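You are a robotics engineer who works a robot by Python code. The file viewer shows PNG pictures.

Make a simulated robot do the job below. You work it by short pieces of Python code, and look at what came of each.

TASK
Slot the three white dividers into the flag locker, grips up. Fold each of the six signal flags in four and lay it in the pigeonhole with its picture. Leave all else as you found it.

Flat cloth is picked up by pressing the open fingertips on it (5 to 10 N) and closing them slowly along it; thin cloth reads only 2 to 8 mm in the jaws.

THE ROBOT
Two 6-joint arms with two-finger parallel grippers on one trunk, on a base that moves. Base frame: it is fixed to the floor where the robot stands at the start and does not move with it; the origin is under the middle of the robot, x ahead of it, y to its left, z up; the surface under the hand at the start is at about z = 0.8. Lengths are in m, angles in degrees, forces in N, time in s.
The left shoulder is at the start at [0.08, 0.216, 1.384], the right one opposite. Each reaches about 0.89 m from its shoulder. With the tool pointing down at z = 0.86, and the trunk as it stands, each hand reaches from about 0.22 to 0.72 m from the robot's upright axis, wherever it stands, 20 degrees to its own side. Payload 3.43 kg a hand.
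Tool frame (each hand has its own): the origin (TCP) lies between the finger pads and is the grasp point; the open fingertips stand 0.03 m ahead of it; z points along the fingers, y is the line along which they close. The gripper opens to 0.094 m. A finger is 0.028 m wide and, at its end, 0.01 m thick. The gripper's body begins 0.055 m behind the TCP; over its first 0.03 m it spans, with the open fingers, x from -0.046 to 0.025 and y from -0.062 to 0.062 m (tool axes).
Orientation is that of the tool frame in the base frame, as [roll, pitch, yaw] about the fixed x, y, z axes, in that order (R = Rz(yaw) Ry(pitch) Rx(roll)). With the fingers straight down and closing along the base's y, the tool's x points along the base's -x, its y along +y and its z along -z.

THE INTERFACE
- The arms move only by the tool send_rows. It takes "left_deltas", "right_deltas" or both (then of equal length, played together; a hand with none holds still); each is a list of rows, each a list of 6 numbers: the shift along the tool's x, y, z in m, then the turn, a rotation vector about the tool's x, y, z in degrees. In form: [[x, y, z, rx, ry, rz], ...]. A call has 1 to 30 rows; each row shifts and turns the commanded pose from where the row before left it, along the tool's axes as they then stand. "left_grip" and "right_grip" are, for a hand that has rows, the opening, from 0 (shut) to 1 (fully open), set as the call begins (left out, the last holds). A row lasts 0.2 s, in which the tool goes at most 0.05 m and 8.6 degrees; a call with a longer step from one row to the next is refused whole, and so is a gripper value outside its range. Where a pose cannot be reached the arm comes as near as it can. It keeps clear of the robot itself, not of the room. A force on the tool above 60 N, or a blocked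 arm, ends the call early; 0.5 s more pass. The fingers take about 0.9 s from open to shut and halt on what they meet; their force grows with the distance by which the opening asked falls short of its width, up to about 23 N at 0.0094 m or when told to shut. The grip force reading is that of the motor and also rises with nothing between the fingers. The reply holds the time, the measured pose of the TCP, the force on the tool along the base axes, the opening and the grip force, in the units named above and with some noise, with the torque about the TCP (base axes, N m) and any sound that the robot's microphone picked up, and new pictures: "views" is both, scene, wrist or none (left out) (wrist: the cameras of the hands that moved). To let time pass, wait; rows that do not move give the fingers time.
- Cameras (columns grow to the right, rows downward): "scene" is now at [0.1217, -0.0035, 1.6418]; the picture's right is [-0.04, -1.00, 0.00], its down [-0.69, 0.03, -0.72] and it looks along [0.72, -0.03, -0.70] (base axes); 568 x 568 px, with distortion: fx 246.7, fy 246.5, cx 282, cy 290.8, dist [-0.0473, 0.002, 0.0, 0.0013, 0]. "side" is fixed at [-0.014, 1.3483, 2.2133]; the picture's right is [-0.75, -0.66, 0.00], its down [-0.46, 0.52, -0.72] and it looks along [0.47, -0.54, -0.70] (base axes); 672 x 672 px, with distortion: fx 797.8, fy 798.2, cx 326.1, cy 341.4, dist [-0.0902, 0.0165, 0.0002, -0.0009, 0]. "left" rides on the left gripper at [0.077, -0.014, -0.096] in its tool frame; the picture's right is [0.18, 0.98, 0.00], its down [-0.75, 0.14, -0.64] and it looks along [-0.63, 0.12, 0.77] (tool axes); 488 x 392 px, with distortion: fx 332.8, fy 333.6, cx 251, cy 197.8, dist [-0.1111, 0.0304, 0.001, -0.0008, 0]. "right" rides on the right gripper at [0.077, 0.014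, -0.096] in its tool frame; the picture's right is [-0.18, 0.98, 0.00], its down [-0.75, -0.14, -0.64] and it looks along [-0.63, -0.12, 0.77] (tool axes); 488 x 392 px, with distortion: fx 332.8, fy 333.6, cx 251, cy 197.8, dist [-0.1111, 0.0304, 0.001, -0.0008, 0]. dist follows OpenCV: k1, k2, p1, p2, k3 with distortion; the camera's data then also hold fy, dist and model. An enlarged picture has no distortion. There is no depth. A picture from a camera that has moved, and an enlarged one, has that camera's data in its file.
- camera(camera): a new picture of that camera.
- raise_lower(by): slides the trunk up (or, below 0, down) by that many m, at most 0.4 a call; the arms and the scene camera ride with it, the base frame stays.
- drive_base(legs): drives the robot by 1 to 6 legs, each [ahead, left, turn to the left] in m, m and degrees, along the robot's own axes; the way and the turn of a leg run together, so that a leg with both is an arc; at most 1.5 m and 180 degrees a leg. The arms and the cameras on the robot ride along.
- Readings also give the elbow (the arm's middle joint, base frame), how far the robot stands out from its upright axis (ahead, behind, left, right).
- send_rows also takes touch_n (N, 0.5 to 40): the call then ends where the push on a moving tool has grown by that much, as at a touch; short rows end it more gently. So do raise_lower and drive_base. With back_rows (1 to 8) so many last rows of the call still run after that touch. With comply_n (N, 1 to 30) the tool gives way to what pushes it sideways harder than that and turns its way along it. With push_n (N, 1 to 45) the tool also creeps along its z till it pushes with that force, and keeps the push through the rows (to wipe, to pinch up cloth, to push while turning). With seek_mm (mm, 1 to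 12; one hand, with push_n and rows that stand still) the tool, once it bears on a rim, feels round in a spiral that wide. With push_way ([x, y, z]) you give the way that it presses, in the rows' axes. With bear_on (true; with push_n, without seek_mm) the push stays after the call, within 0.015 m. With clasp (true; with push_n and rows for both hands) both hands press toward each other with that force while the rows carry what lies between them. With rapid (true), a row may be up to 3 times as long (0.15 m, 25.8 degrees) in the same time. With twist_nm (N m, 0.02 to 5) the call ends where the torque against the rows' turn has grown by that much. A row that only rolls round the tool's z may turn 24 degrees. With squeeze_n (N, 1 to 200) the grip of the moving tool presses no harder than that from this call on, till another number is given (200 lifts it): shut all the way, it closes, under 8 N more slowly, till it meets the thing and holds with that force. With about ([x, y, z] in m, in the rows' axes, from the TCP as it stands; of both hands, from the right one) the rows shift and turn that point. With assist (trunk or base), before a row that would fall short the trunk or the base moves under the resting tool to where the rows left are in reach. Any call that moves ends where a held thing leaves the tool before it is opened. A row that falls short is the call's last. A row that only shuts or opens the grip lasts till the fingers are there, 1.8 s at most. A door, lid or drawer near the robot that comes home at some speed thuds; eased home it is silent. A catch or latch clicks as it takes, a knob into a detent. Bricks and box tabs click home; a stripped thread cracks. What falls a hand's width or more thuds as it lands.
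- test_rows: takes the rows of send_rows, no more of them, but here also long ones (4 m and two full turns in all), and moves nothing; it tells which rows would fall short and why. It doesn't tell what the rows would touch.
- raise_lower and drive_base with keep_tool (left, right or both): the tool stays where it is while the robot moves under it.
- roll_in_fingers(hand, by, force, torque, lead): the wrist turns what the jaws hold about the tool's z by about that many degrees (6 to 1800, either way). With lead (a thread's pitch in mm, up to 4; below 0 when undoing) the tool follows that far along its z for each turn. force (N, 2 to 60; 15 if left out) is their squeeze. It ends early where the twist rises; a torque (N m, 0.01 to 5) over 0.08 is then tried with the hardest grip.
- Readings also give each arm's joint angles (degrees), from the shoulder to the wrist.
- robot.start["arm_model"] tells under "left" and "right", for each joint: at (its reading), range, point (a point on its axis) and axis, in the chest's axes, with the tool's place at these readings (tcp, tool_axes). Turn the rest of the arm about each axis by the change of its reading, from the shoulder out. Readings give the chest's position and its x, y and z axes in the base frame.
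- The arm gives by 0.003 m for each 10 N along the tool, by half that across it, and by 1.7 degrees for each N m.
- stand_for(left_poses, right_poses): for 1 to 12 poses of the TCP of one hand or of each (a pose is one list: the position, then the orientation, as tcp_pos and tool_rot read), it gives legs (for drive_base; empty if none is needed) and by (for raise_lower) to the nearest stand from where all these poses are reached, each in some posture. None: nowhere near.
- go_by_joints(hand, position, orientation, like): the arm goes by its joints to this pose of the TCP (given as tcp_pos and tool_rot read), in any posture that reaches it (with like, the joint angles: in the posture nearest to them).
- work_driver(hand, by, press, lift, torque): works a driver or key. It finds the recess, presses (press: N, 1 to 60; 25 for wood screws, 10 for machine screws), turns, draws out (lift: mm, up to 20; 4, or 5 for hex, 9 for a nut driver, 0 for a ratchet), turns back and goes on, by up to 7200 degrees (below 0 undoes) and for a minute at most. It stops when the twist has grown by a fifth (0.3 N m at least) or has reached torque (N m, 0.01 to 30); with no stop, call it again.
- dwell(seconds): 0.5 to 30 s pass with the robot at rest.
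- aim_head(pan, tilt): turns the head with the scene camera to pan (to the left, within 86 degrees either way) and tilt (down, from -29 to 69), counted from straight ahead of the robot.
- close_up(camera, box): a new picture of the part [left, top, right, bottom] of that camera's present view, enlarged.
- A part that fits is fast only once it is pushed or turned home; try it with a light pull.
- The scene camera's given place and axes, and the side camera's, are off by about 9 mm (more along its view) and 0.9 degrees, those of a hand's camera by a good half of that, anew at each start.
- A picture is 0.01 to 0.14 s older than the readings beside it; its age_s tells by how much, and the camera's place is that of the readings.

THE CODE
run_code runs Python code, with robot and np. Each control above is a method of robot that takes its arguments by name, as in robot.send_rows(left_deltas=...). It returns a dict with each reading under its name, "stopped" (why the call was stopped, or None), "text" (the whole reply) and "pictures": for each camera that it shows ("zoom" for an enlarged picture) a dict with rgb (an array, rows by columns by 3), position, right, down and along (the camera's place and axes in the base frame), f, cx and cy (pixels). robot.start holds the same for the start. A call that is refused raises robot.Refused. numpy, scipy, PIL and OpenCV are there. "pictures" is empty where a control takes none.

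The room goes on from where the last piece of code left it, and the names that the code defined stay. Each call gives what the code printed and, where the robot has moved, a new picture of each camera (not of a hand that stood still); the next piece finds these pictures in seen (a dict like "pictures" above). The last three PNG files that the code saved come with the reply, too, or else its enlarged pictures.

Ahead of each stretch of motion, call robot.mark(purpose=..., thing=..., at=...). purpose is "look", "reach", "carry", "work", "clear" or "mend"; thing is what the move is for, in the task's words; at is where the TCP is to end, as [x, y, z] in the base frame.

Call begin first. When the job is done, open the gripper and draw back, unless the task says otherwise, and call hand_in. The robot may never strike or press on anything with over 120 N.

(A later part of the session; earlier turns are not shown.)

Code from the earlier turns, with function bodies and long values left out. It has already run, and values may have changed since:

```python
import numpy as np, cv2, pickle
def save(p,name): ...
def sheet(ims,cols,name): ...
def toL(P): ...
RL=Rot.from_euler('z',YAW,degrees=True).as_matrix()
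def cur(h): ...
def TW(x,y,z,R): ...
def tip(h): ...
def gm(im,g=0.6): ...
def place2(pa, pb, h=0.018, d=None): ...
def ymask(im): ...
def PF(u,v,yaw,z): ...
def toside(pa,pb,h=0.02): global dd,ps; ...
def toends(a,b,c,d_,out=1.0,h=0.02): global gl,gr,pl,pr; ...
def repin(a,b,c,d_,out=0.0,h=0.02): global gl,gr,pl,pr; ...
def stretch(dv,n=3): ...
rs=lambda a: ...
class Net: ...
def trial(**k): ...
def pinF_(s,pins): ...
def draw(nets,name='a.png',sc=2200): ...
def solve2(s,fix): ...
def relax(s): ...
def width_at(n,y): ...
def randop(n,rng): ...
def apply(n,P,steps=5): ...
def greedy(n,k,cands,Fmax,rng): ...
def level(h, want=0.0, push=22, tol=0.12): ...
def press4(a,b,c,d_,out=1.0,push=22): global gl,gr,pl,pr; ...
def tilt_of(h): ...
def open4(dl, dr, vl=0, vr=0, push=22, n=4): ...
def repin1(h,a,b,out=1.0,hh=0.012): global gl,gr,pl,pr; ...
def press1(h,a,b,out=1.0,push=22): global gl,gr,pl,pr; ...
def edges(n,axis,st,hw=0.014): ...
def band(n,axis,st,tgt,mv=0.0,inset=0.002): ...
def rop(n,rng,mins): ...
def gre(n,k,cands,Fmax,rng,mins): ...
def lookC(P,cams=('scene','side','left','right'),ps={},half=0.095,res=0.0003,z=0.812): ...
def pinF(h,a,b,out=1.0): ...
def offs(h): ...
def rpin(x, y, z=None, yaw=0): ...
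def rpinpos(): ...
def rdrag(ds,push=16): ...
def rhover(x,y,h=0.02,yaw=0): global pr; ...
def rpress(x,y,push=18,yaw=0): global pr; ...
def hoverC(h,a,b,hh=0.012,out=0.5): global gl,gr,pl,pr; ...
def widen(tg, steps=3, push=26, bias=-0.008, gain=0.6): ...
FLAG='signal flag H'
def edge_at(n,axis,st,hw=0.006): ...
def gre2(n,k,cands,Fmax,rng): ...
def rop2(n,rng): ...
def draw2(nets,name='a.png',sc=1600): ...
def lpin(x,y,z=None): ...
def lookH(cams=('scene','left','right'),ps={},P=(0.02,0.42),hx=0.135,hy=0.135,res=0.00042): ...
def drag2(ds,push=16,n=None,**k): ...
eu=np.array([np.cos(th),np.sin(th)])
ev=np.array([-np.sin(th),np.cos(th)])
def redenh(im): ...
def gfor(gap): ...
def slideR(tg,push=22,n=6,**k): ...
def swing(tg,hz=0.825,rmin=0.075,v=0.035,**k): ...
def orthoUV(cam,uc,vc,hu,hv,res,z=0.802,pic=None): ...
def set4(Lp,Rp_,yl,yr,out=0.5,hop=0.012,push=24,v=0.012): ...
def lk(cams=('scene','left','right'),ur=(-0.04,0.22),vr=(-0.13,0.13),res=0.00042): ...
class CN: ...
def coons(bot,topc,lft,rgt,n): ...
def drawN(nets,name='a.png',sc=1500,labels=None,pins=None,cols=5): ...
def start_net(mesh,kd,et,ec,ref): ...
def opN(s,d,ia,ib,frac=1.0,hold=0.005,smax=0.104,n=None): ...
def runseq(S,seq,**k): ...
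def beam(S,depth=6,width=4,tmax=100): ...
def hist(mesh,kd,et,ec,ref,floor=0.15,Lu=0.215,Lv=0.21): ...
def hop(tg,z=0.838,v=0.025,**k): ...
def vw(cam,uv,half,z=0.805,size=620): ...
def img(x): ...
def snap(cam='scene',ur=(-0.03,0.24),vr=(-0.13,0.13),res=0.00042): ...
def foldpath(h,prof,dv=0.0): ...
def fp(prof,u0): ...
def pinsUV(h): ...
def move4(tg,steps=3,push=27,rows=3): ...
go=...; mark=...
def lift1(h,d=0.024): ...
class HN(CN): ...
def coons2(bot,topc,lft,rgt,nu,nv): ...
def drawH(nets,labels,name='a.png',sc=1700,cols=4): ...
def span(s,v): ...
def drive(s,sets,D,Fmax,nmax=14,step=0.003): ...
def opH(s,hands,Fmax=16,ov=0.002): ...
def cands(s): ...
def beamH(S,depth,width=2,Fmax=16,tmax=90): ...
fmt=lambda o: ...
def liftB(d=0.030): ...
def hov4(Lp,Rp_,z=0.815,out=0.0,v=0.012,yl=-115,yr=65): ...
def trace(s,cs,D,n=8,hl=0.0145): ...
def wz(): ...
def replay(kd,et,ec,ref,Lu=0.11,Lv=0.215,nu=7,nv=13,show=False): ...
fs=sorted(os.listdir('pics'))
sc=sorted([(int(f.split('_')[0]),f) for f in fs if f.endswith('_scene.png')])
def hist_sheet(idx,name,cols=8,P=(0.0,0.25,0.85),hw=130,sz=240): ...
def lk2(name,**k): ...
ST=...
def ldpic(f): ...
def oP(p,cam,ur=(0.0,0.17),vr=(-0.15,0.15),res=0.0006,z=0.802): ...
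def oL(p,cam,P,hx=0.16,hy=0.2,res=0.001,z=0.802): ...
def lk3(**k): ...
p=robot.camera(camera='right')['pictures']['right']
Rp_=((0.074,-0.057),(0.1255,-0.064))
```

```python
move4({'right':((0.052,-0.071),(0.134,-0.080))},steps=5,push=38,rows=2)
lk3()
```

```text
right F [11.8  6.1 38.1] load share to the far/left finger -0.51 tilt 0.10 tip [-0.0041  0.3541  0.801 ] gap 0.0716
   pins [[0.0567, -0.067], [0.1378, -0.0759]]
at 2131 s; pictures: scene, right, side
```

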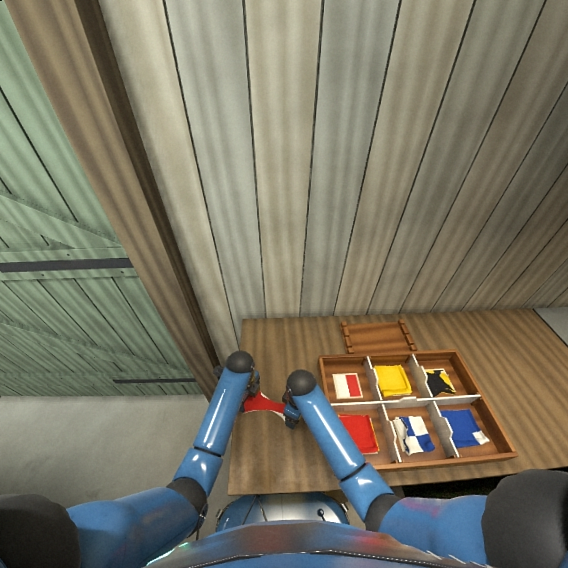

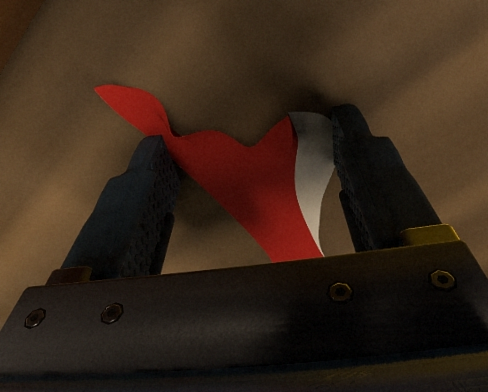

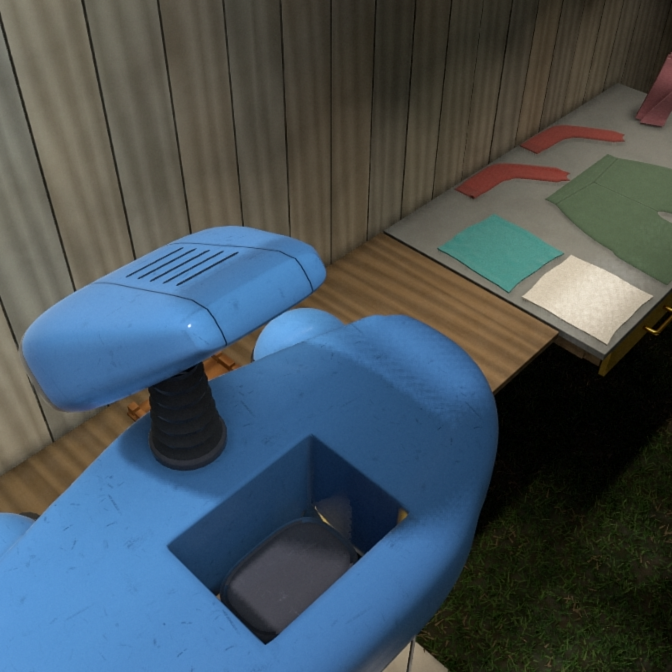

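View /workdir/runs/start0/w27.png

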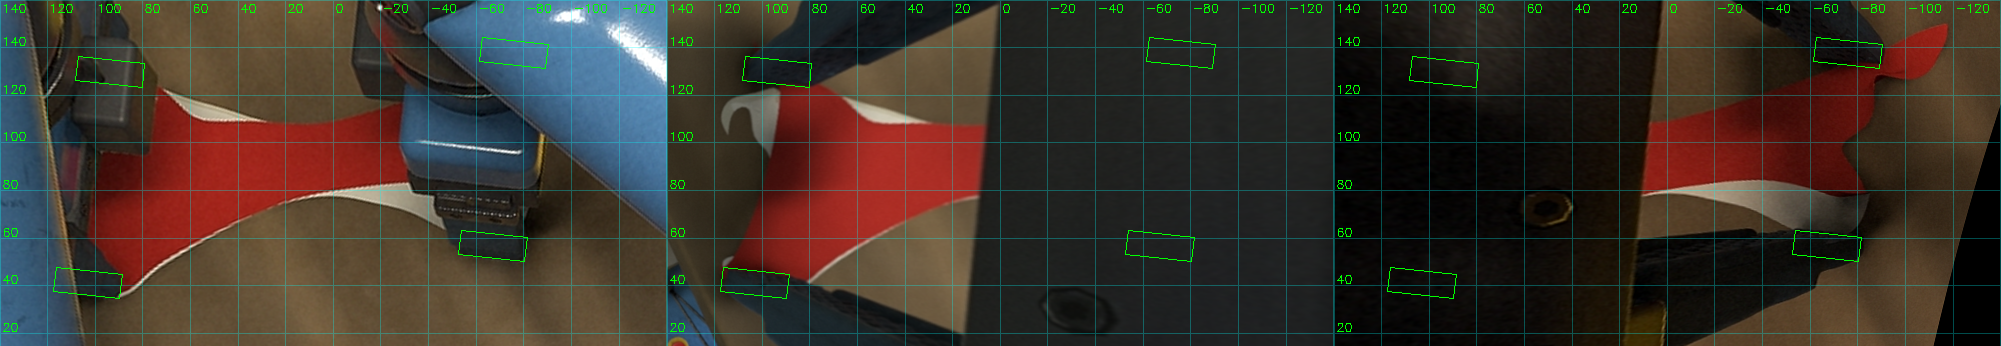

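```python
ims=[]
sd=sorted([(int(f.split('_')[0]),f) for f in fs if f.endswith('_side.png')])
save(ldpic(sd[0][1])['rgb'],'s0.png')
ims=[]
for i in list(range(0,150,5)):
    try:
        im=oL(ldpic(sc[i][1]),'scene',(0.05,-0.55),hx=0.3,hy=0.33,res=0.002); cv2.putText(im,str(i),(3,20),0,0.6,(255,255,0),1); ims.append(im)
    except Exception as e: print(i,e)
sheet(ims,6,'hs7.png')
```

```text
at 2131 s; pictures: s0.png, hs7.png
```

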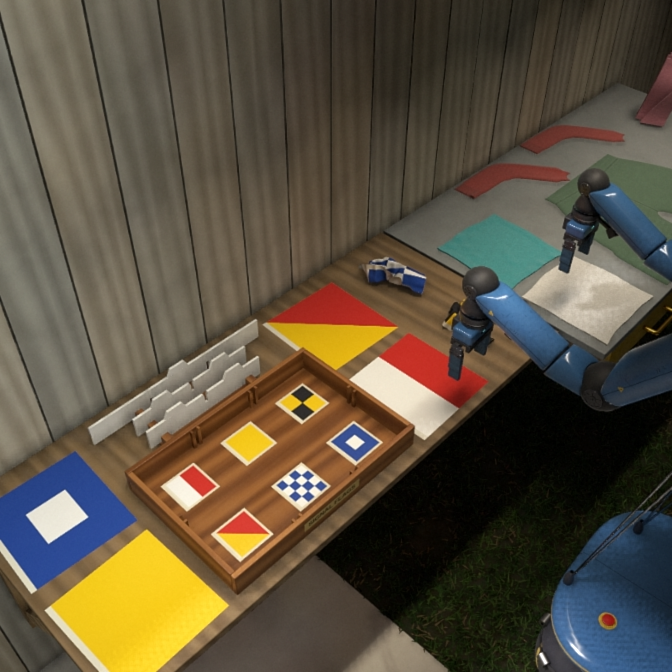

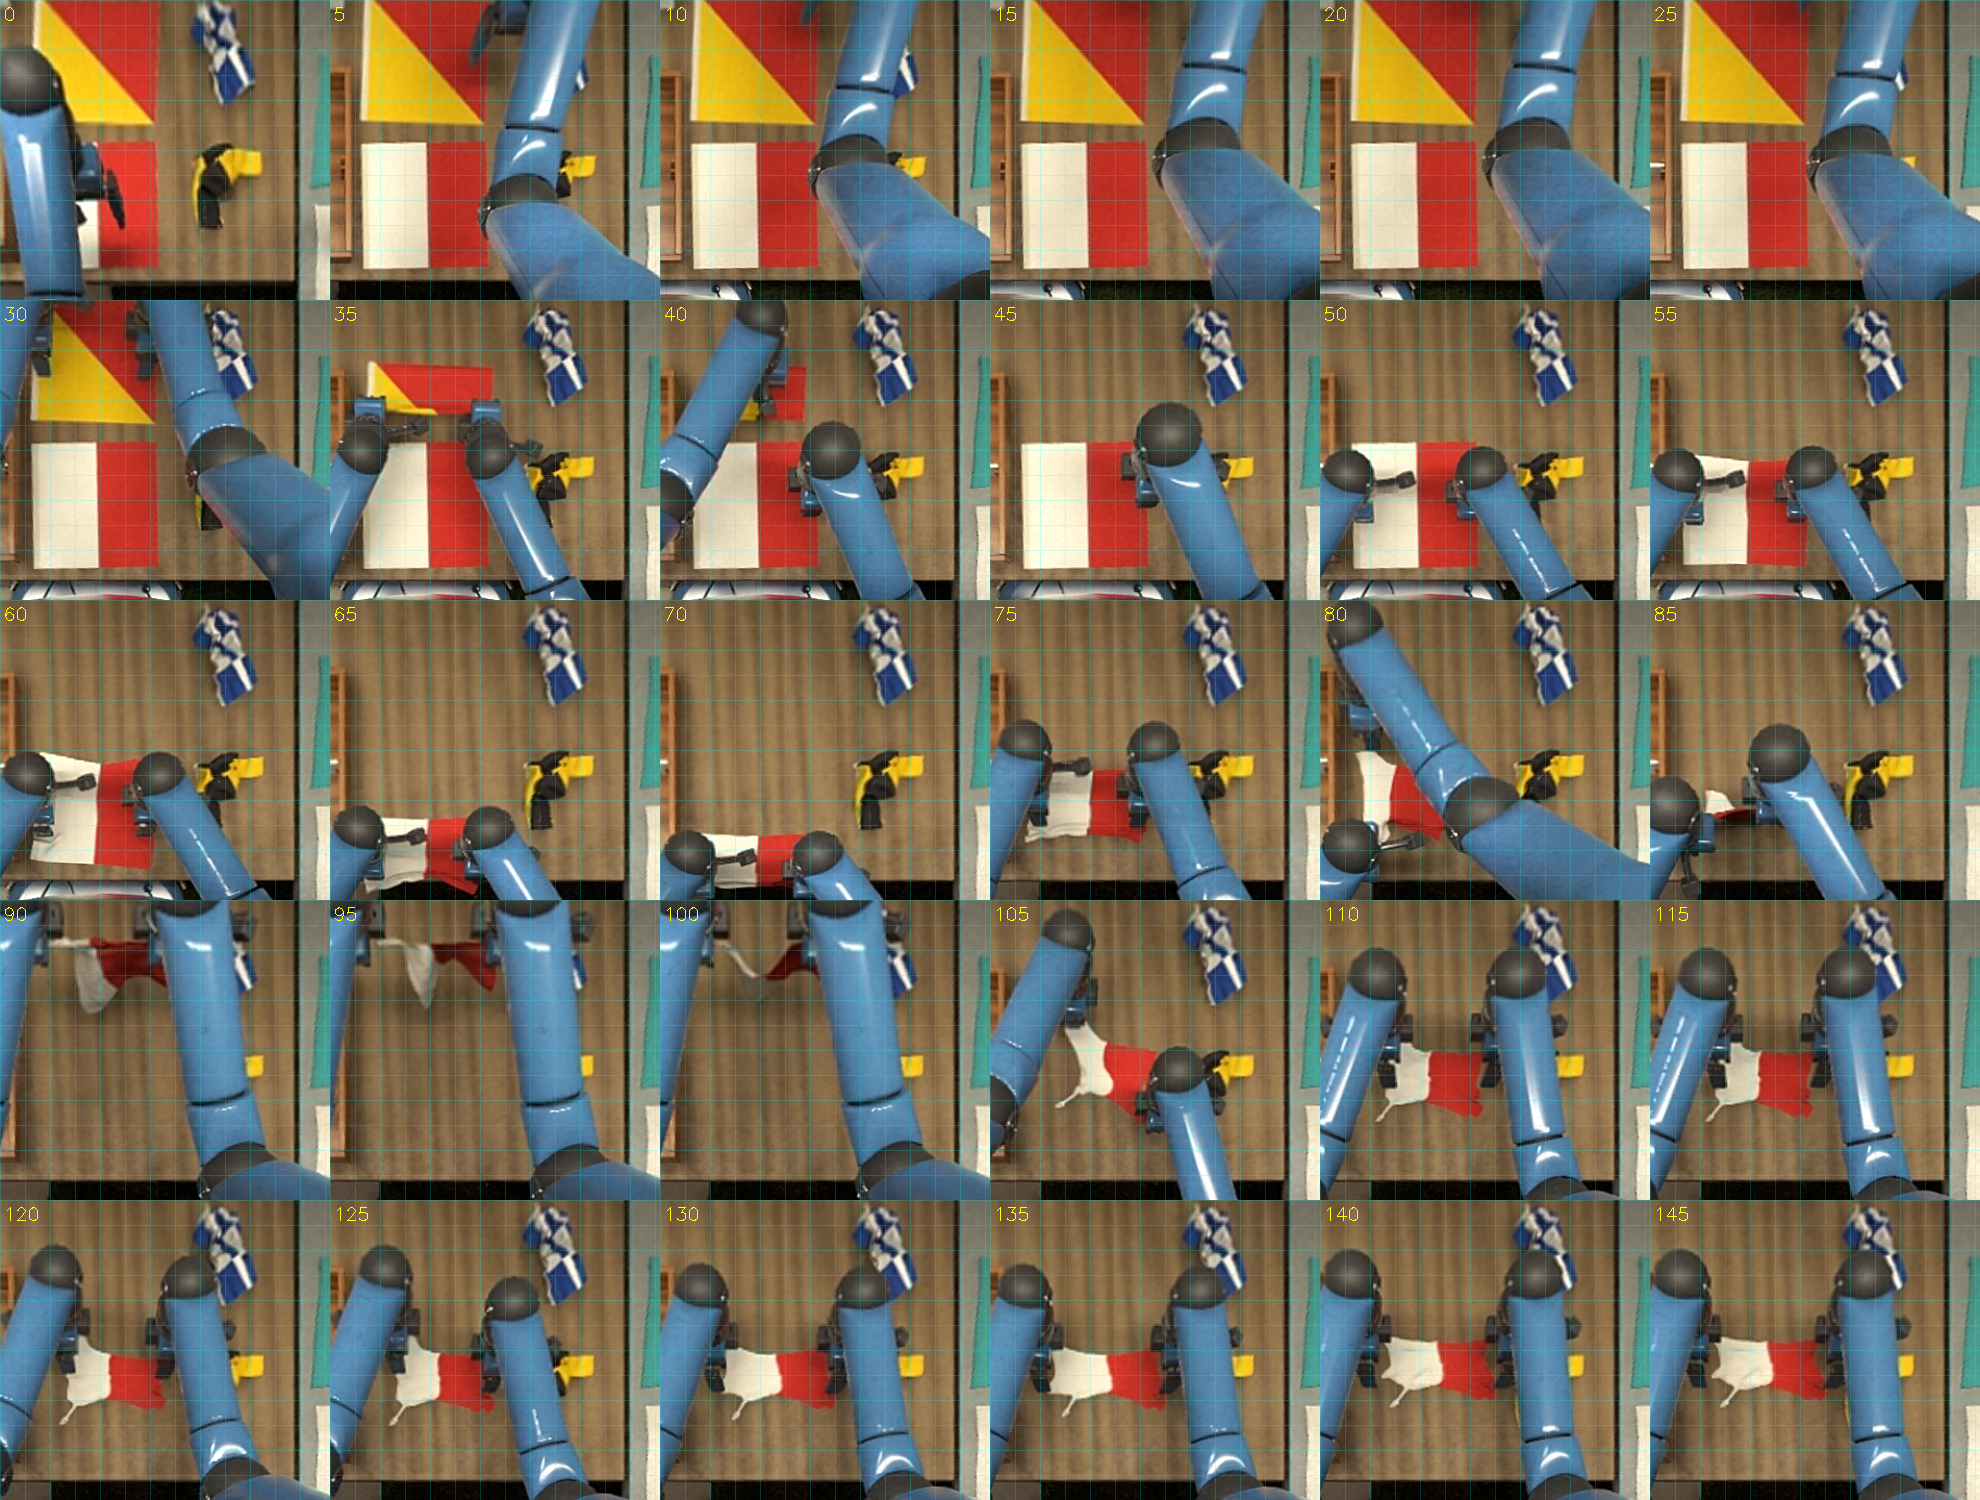

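```python
a=oL(ldpic(sd[0][1]),'side',(0.05,-0.45),hx=0.3,hy=0.2,res=0.0005)
b=oL(ldpic(sc[5][1]),'scene',(0.05,-0.45),hx=0.3,hy=0.2,res=0.0005)
c=oL(ldpic(sd[0][1]),'side',(0.05,0.42),hx=0.3,hy=0.2,res=0.0005)
sheet([a,b,c],3,'hs8.png')
```

```text
at 2131 s; pictures: none, as the robot has not moved
```

View /workdir/runs/start0/hs8.png

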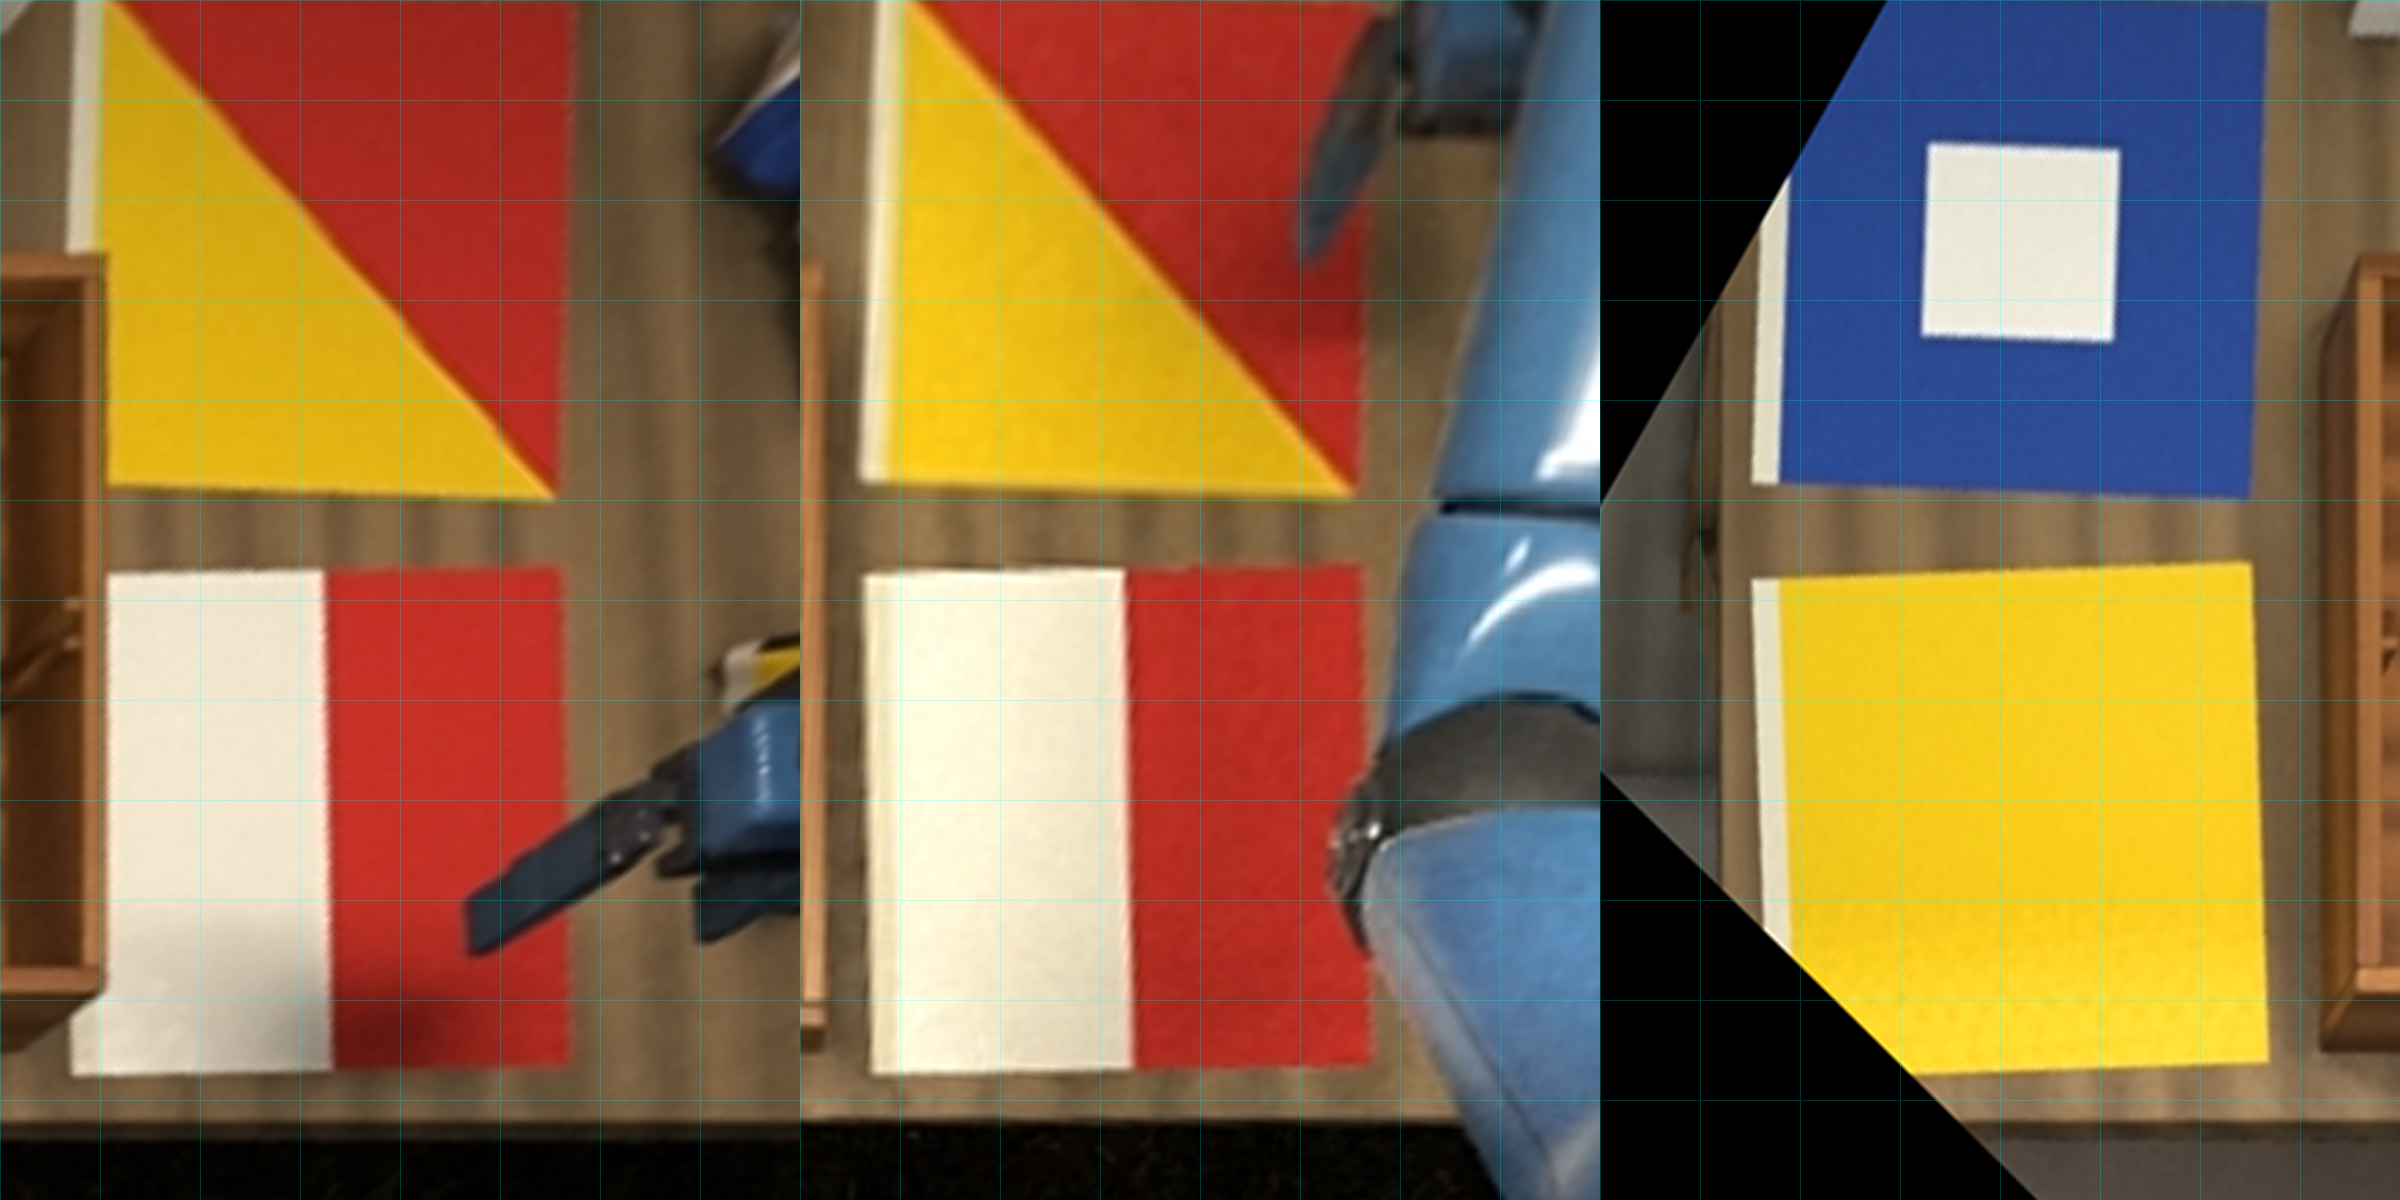

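```python
def Fuv(h):
    F=RL.T@np.array(ST[h+'_ft_force']); return np.array([F[:2]@eu,F[:2]@ev,F[2]])
def ease(tg,push=36,n=5):
    """tg: h -> (du, dv, dgap): true shift of the hand's middle and of its gap that takes the tension off"""
    w={};k={}
    for h,(du,dv,dg) in tg.items():
        F=Fuv(h); d=np.array([du,dv]); nn=np.linalg.norm(d)
        c=d+F[:2]/1900.+(d/nn*0.0045 if nn>0.001 else 0)      # undo the arm's give, then the drag on the table
        q=c[0]*eu+c[1]*ev; t=tip(h); w[h]=[TW(t[0]+q[0],t[1]+q[1],t[2],cur(h)[1])]
        if dg: k[h+'_grip']=gfor(ST[h+'_finger_gap']+dg)
    h0=list(tg)[0]; mark('mend',FLAG,toL(w[h0][0][0]))
    go(w,n=n,pad=1,push_n=push,quiet=True,**k)
    for h in tg: print(h,'eased',Fuv(h).round(1),np.round(pinsUV(h),4).tolist())
def rise(hs,d=0.030):
    w={}
    for h in hs:
        F=Fuv(h); q=(F[0]*eu+F[1]*ev)/1900.; t=tip(h); R=cur(h)[1]
        w[h]=[TW(t[0]+q[0],t[1]+q[1],t[2]+0.012,R),TW(t[0]+q[0],t[1]+q[1],t[2]+d,R)]
    t=tip(hs[0]); mark('clear',FLAG,(t[0],t[1],0.842))
    go(w,n=5,pad=1,quiet=True); print('lifted',[(h,np.round(pinsUV(h),4).tolist(),round(tip(h)[2],4)) for h in hs],ST['stopped'])
print(Fuv('right'),Fuv('left'))
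ease({'right':(0.0,0.008,-0.007)})
lk3()
```

```text
[ 7.5329 10.941  38.1   ] [ 0.1249 -9.5705 37.9   ]
right eased [ -1.3 -10.8  37. ] [[0.0601, -0.0594], [0.1345, -0.0675]]
at 2133 s; pictures: scene, right, side
```

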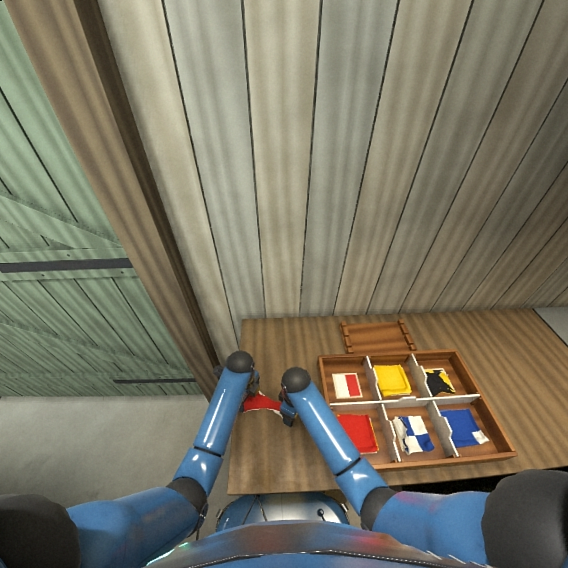

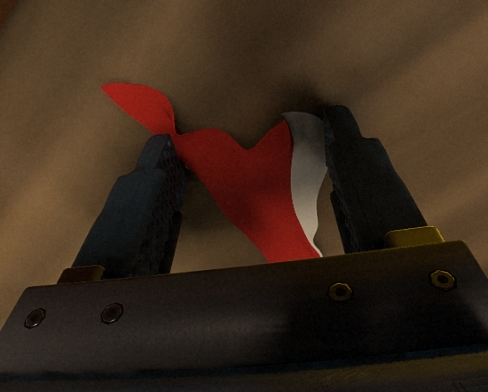

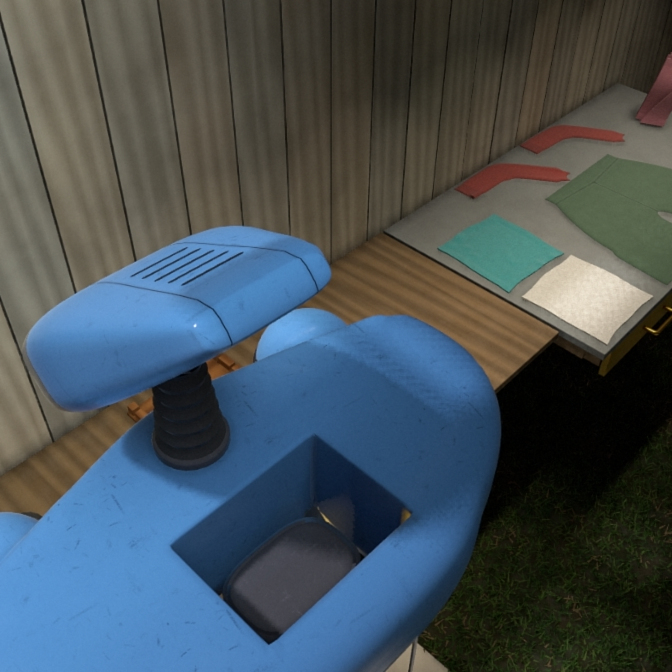

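View /workdir/runs/start0/w28.png

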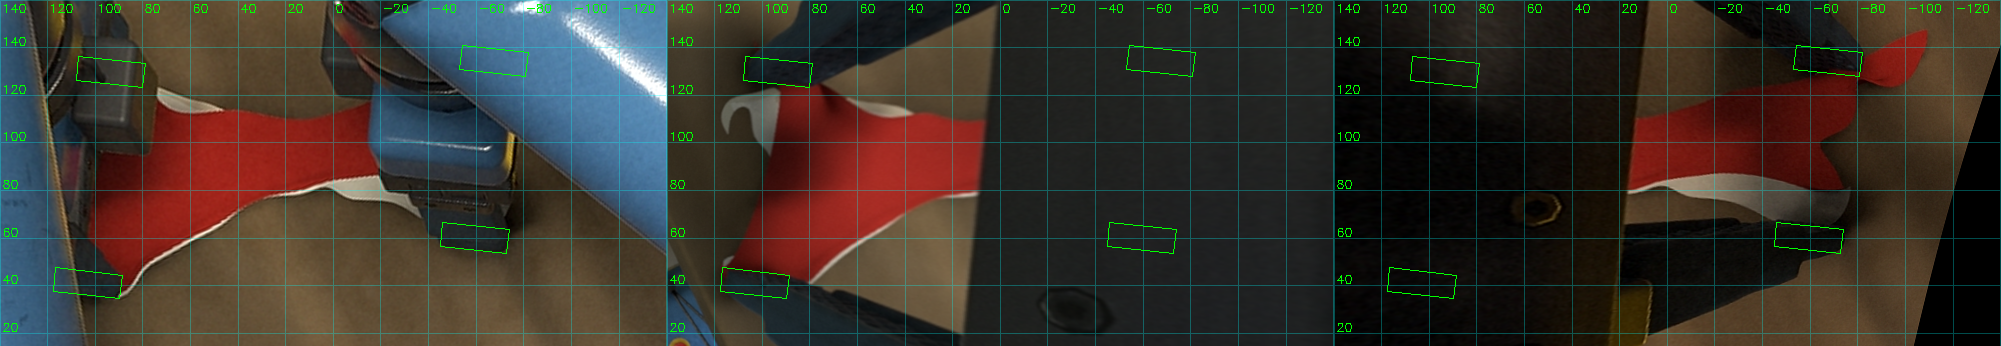

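```python
rise(['right'],0.034)
lk3(ur=(0.04,0.16),vr=(-0.13,0.03),res=0.00022,cams=('scene','right'))
p=robot.camera(camera='right')['pictures']['right']; save(cv2.resize(gm(p['rgb'][20:280,80:420],0.6),None,fx=3,fy=3,interpolation=cv2.INTER_CUBIC),'r2.png')
```

```text
lifted [('right', [[0.0594, -0.0639], [0.1338, -0.0721]], np.float64(0.8203))] None
at 2135 s; pictures: scene, right, side, w29.png, r2.png
```

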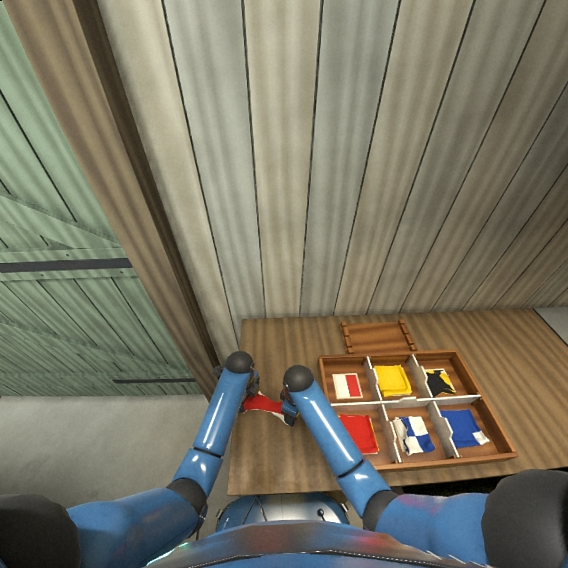

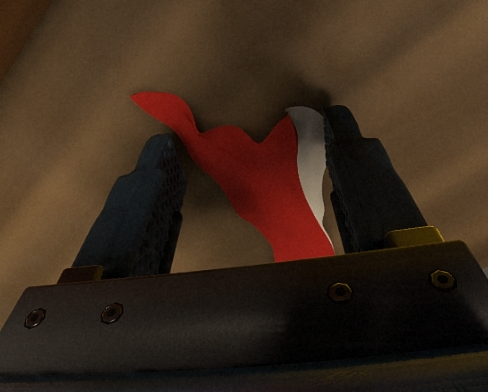

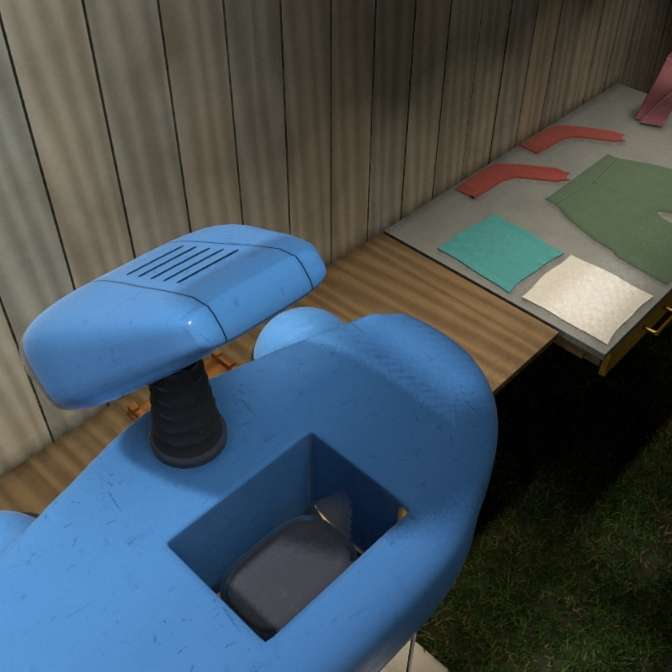

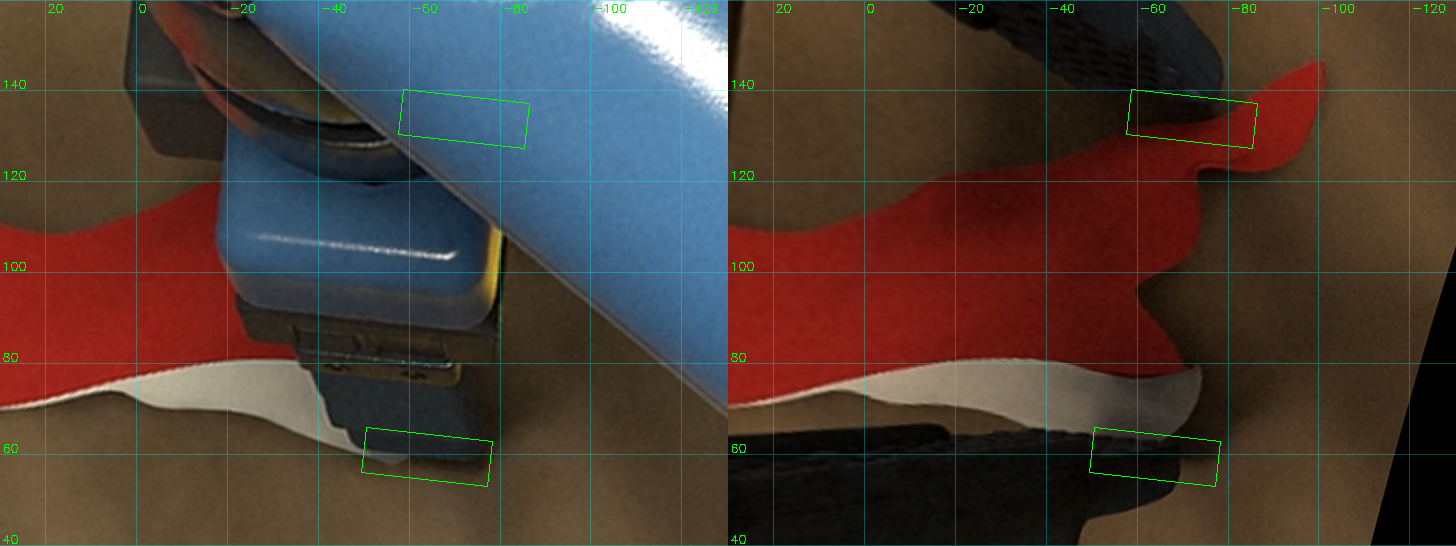

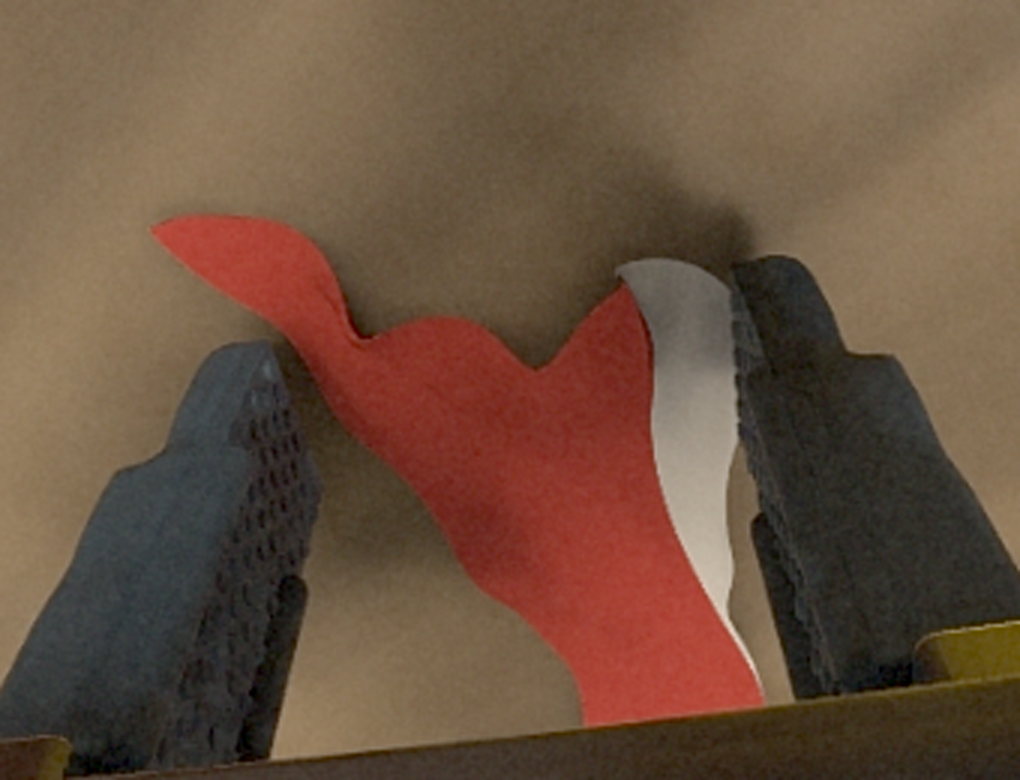

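```python
z=robot.close_up(camera='right',box=[150,90,270,186])['pictures']['zoom']; print(z['rgb'].shape)
save(cv2.resize(gm(z['rgb'],0.55),None,fx=2,fy=2,interpolation=cv2.INTER_CUBIC),'r3.png')
```

```text
(392, 488, 3)
at 2135 s; pictures: r3.png
```

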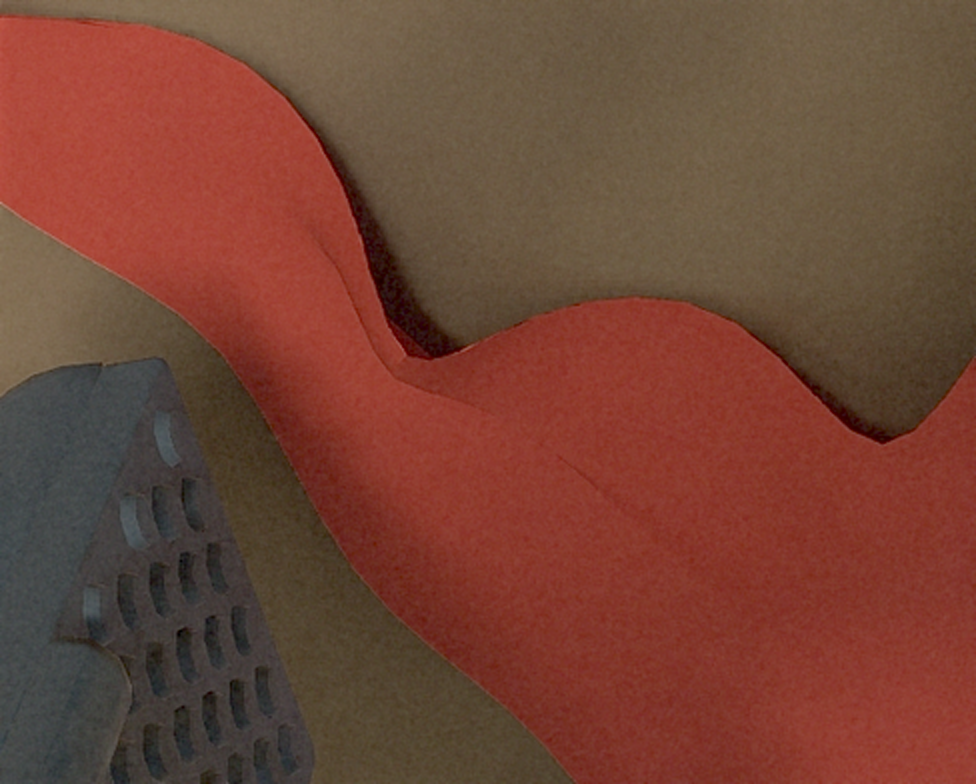

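```python
def zc(cam,box,name,g=0.6):
    z=robot.close_up(camera=cam,box=box)['pictures']['zoom']; im=z['rgb'].astype(np.float32)
    r=im[...,0]; hp=cv2.GaussianBlur(r,(0,0),1.0)-cv2.GaussianBlur(r,(0,0),6); e=np.clip(128+hp*18,0,255).astype(np.uint8)
    save(cv2.resize(np.hstack([gm(z['rgb'],g),np.dstack([e]*3)]),None,fx=2,fy=2,interpolation=cv2.INTER_CUBIC),name)
zc('right',[210,140,360,262],'r4.png'); zc('left',[165,135,345,280],'r5.png')
```

```text
at 2135 s; pictures: r4.png, r5.png
```

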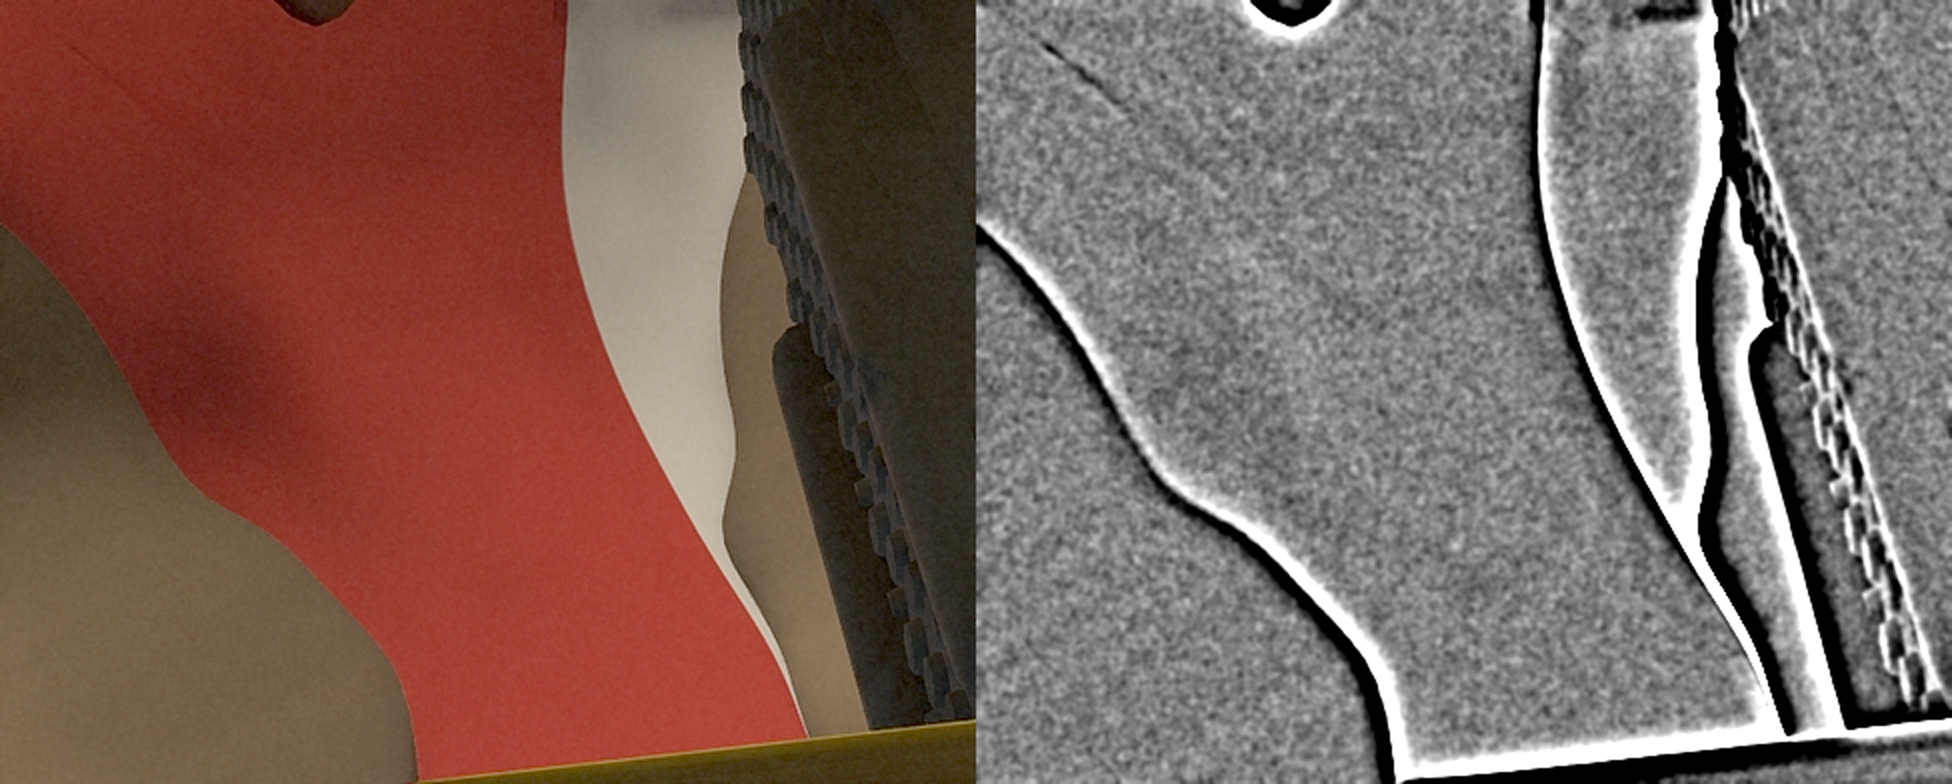

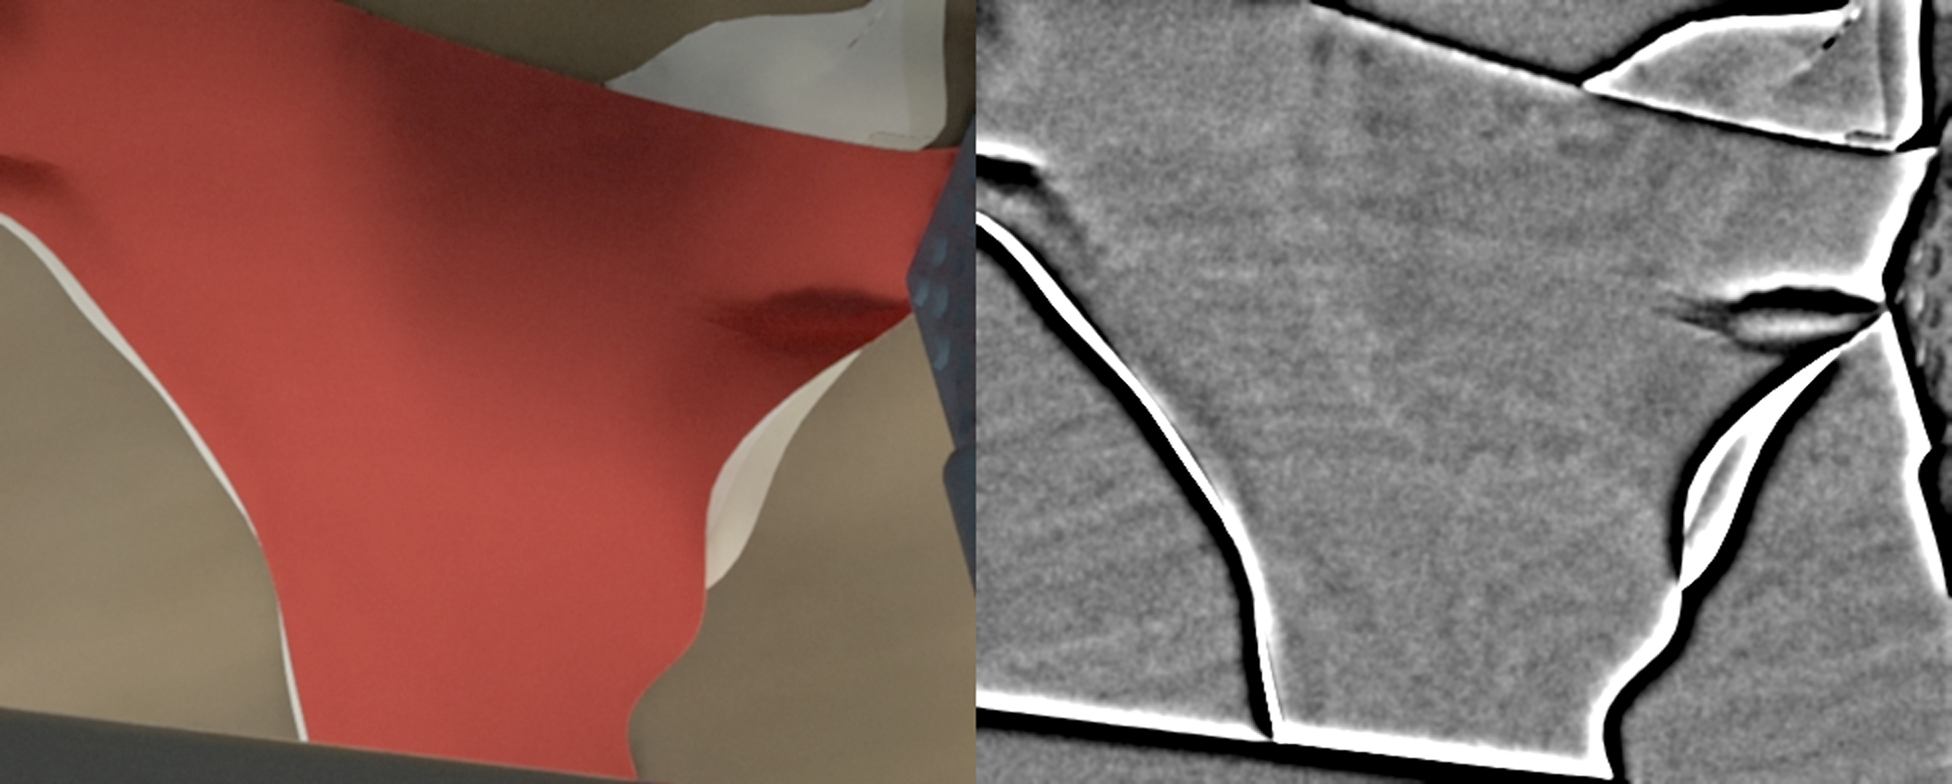

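```python
Rp_=((0.0665,-0.058),(0.115,-0.062))
set4(None,Rp_,-120,60,out=0.6,hop=0.014,push=38)
widen({'right':(0.020,0.008,-0.018)},steps=6,push=39,bias=0.0)
print(np.round(pinsUV('right'),4).tolist(),Fuv('right'))
lk3()
```

```text
right gap 0.0387 yaw 60.3
None [('right', [0.7, -1.9, -0.1])]
right F [-5.8 -7.2 37.7] load share to the far/left finger -0.47 tilt -0.00 tip [-0.0053  0.3676  0.8011] gap 0.0388
right F [-0.6 -3.1 36.4] off -0.008 tilt 0.00 [-0.0043  0.3676  0.801 ] 0.0428
right F [ 1.9  1.2 39.3] off -0.007 tilt 0.00 [-0.0045  0.3672  0.801 ] 0.046
right F [ 4.2  5.2 39.5] off -0.001 tilt -0.10 [-0.0061  0.3665  0.801 ] 0.0516
right F [ 6.7  7.4 39.8] off -0.006 tilt -0.10 [-0.0072  0.365   0.801 ] 0.0566
right F [ 6.   8.2 39.7] off 0.002 tilt -0.10 [-0.009   0.3631  0.801 ] 0.0616
right F [ 8.2  7.3 39.7] off -0.002 tilt -0.10 [-0.0111  0.3609  0.801 ] 0.0656
[[0.0503, -0.0653], [0.1257, -0.0713]] [ 4.3806 10.0504 39.7   ]
at 2142 s; pictures: scene, right, side
```

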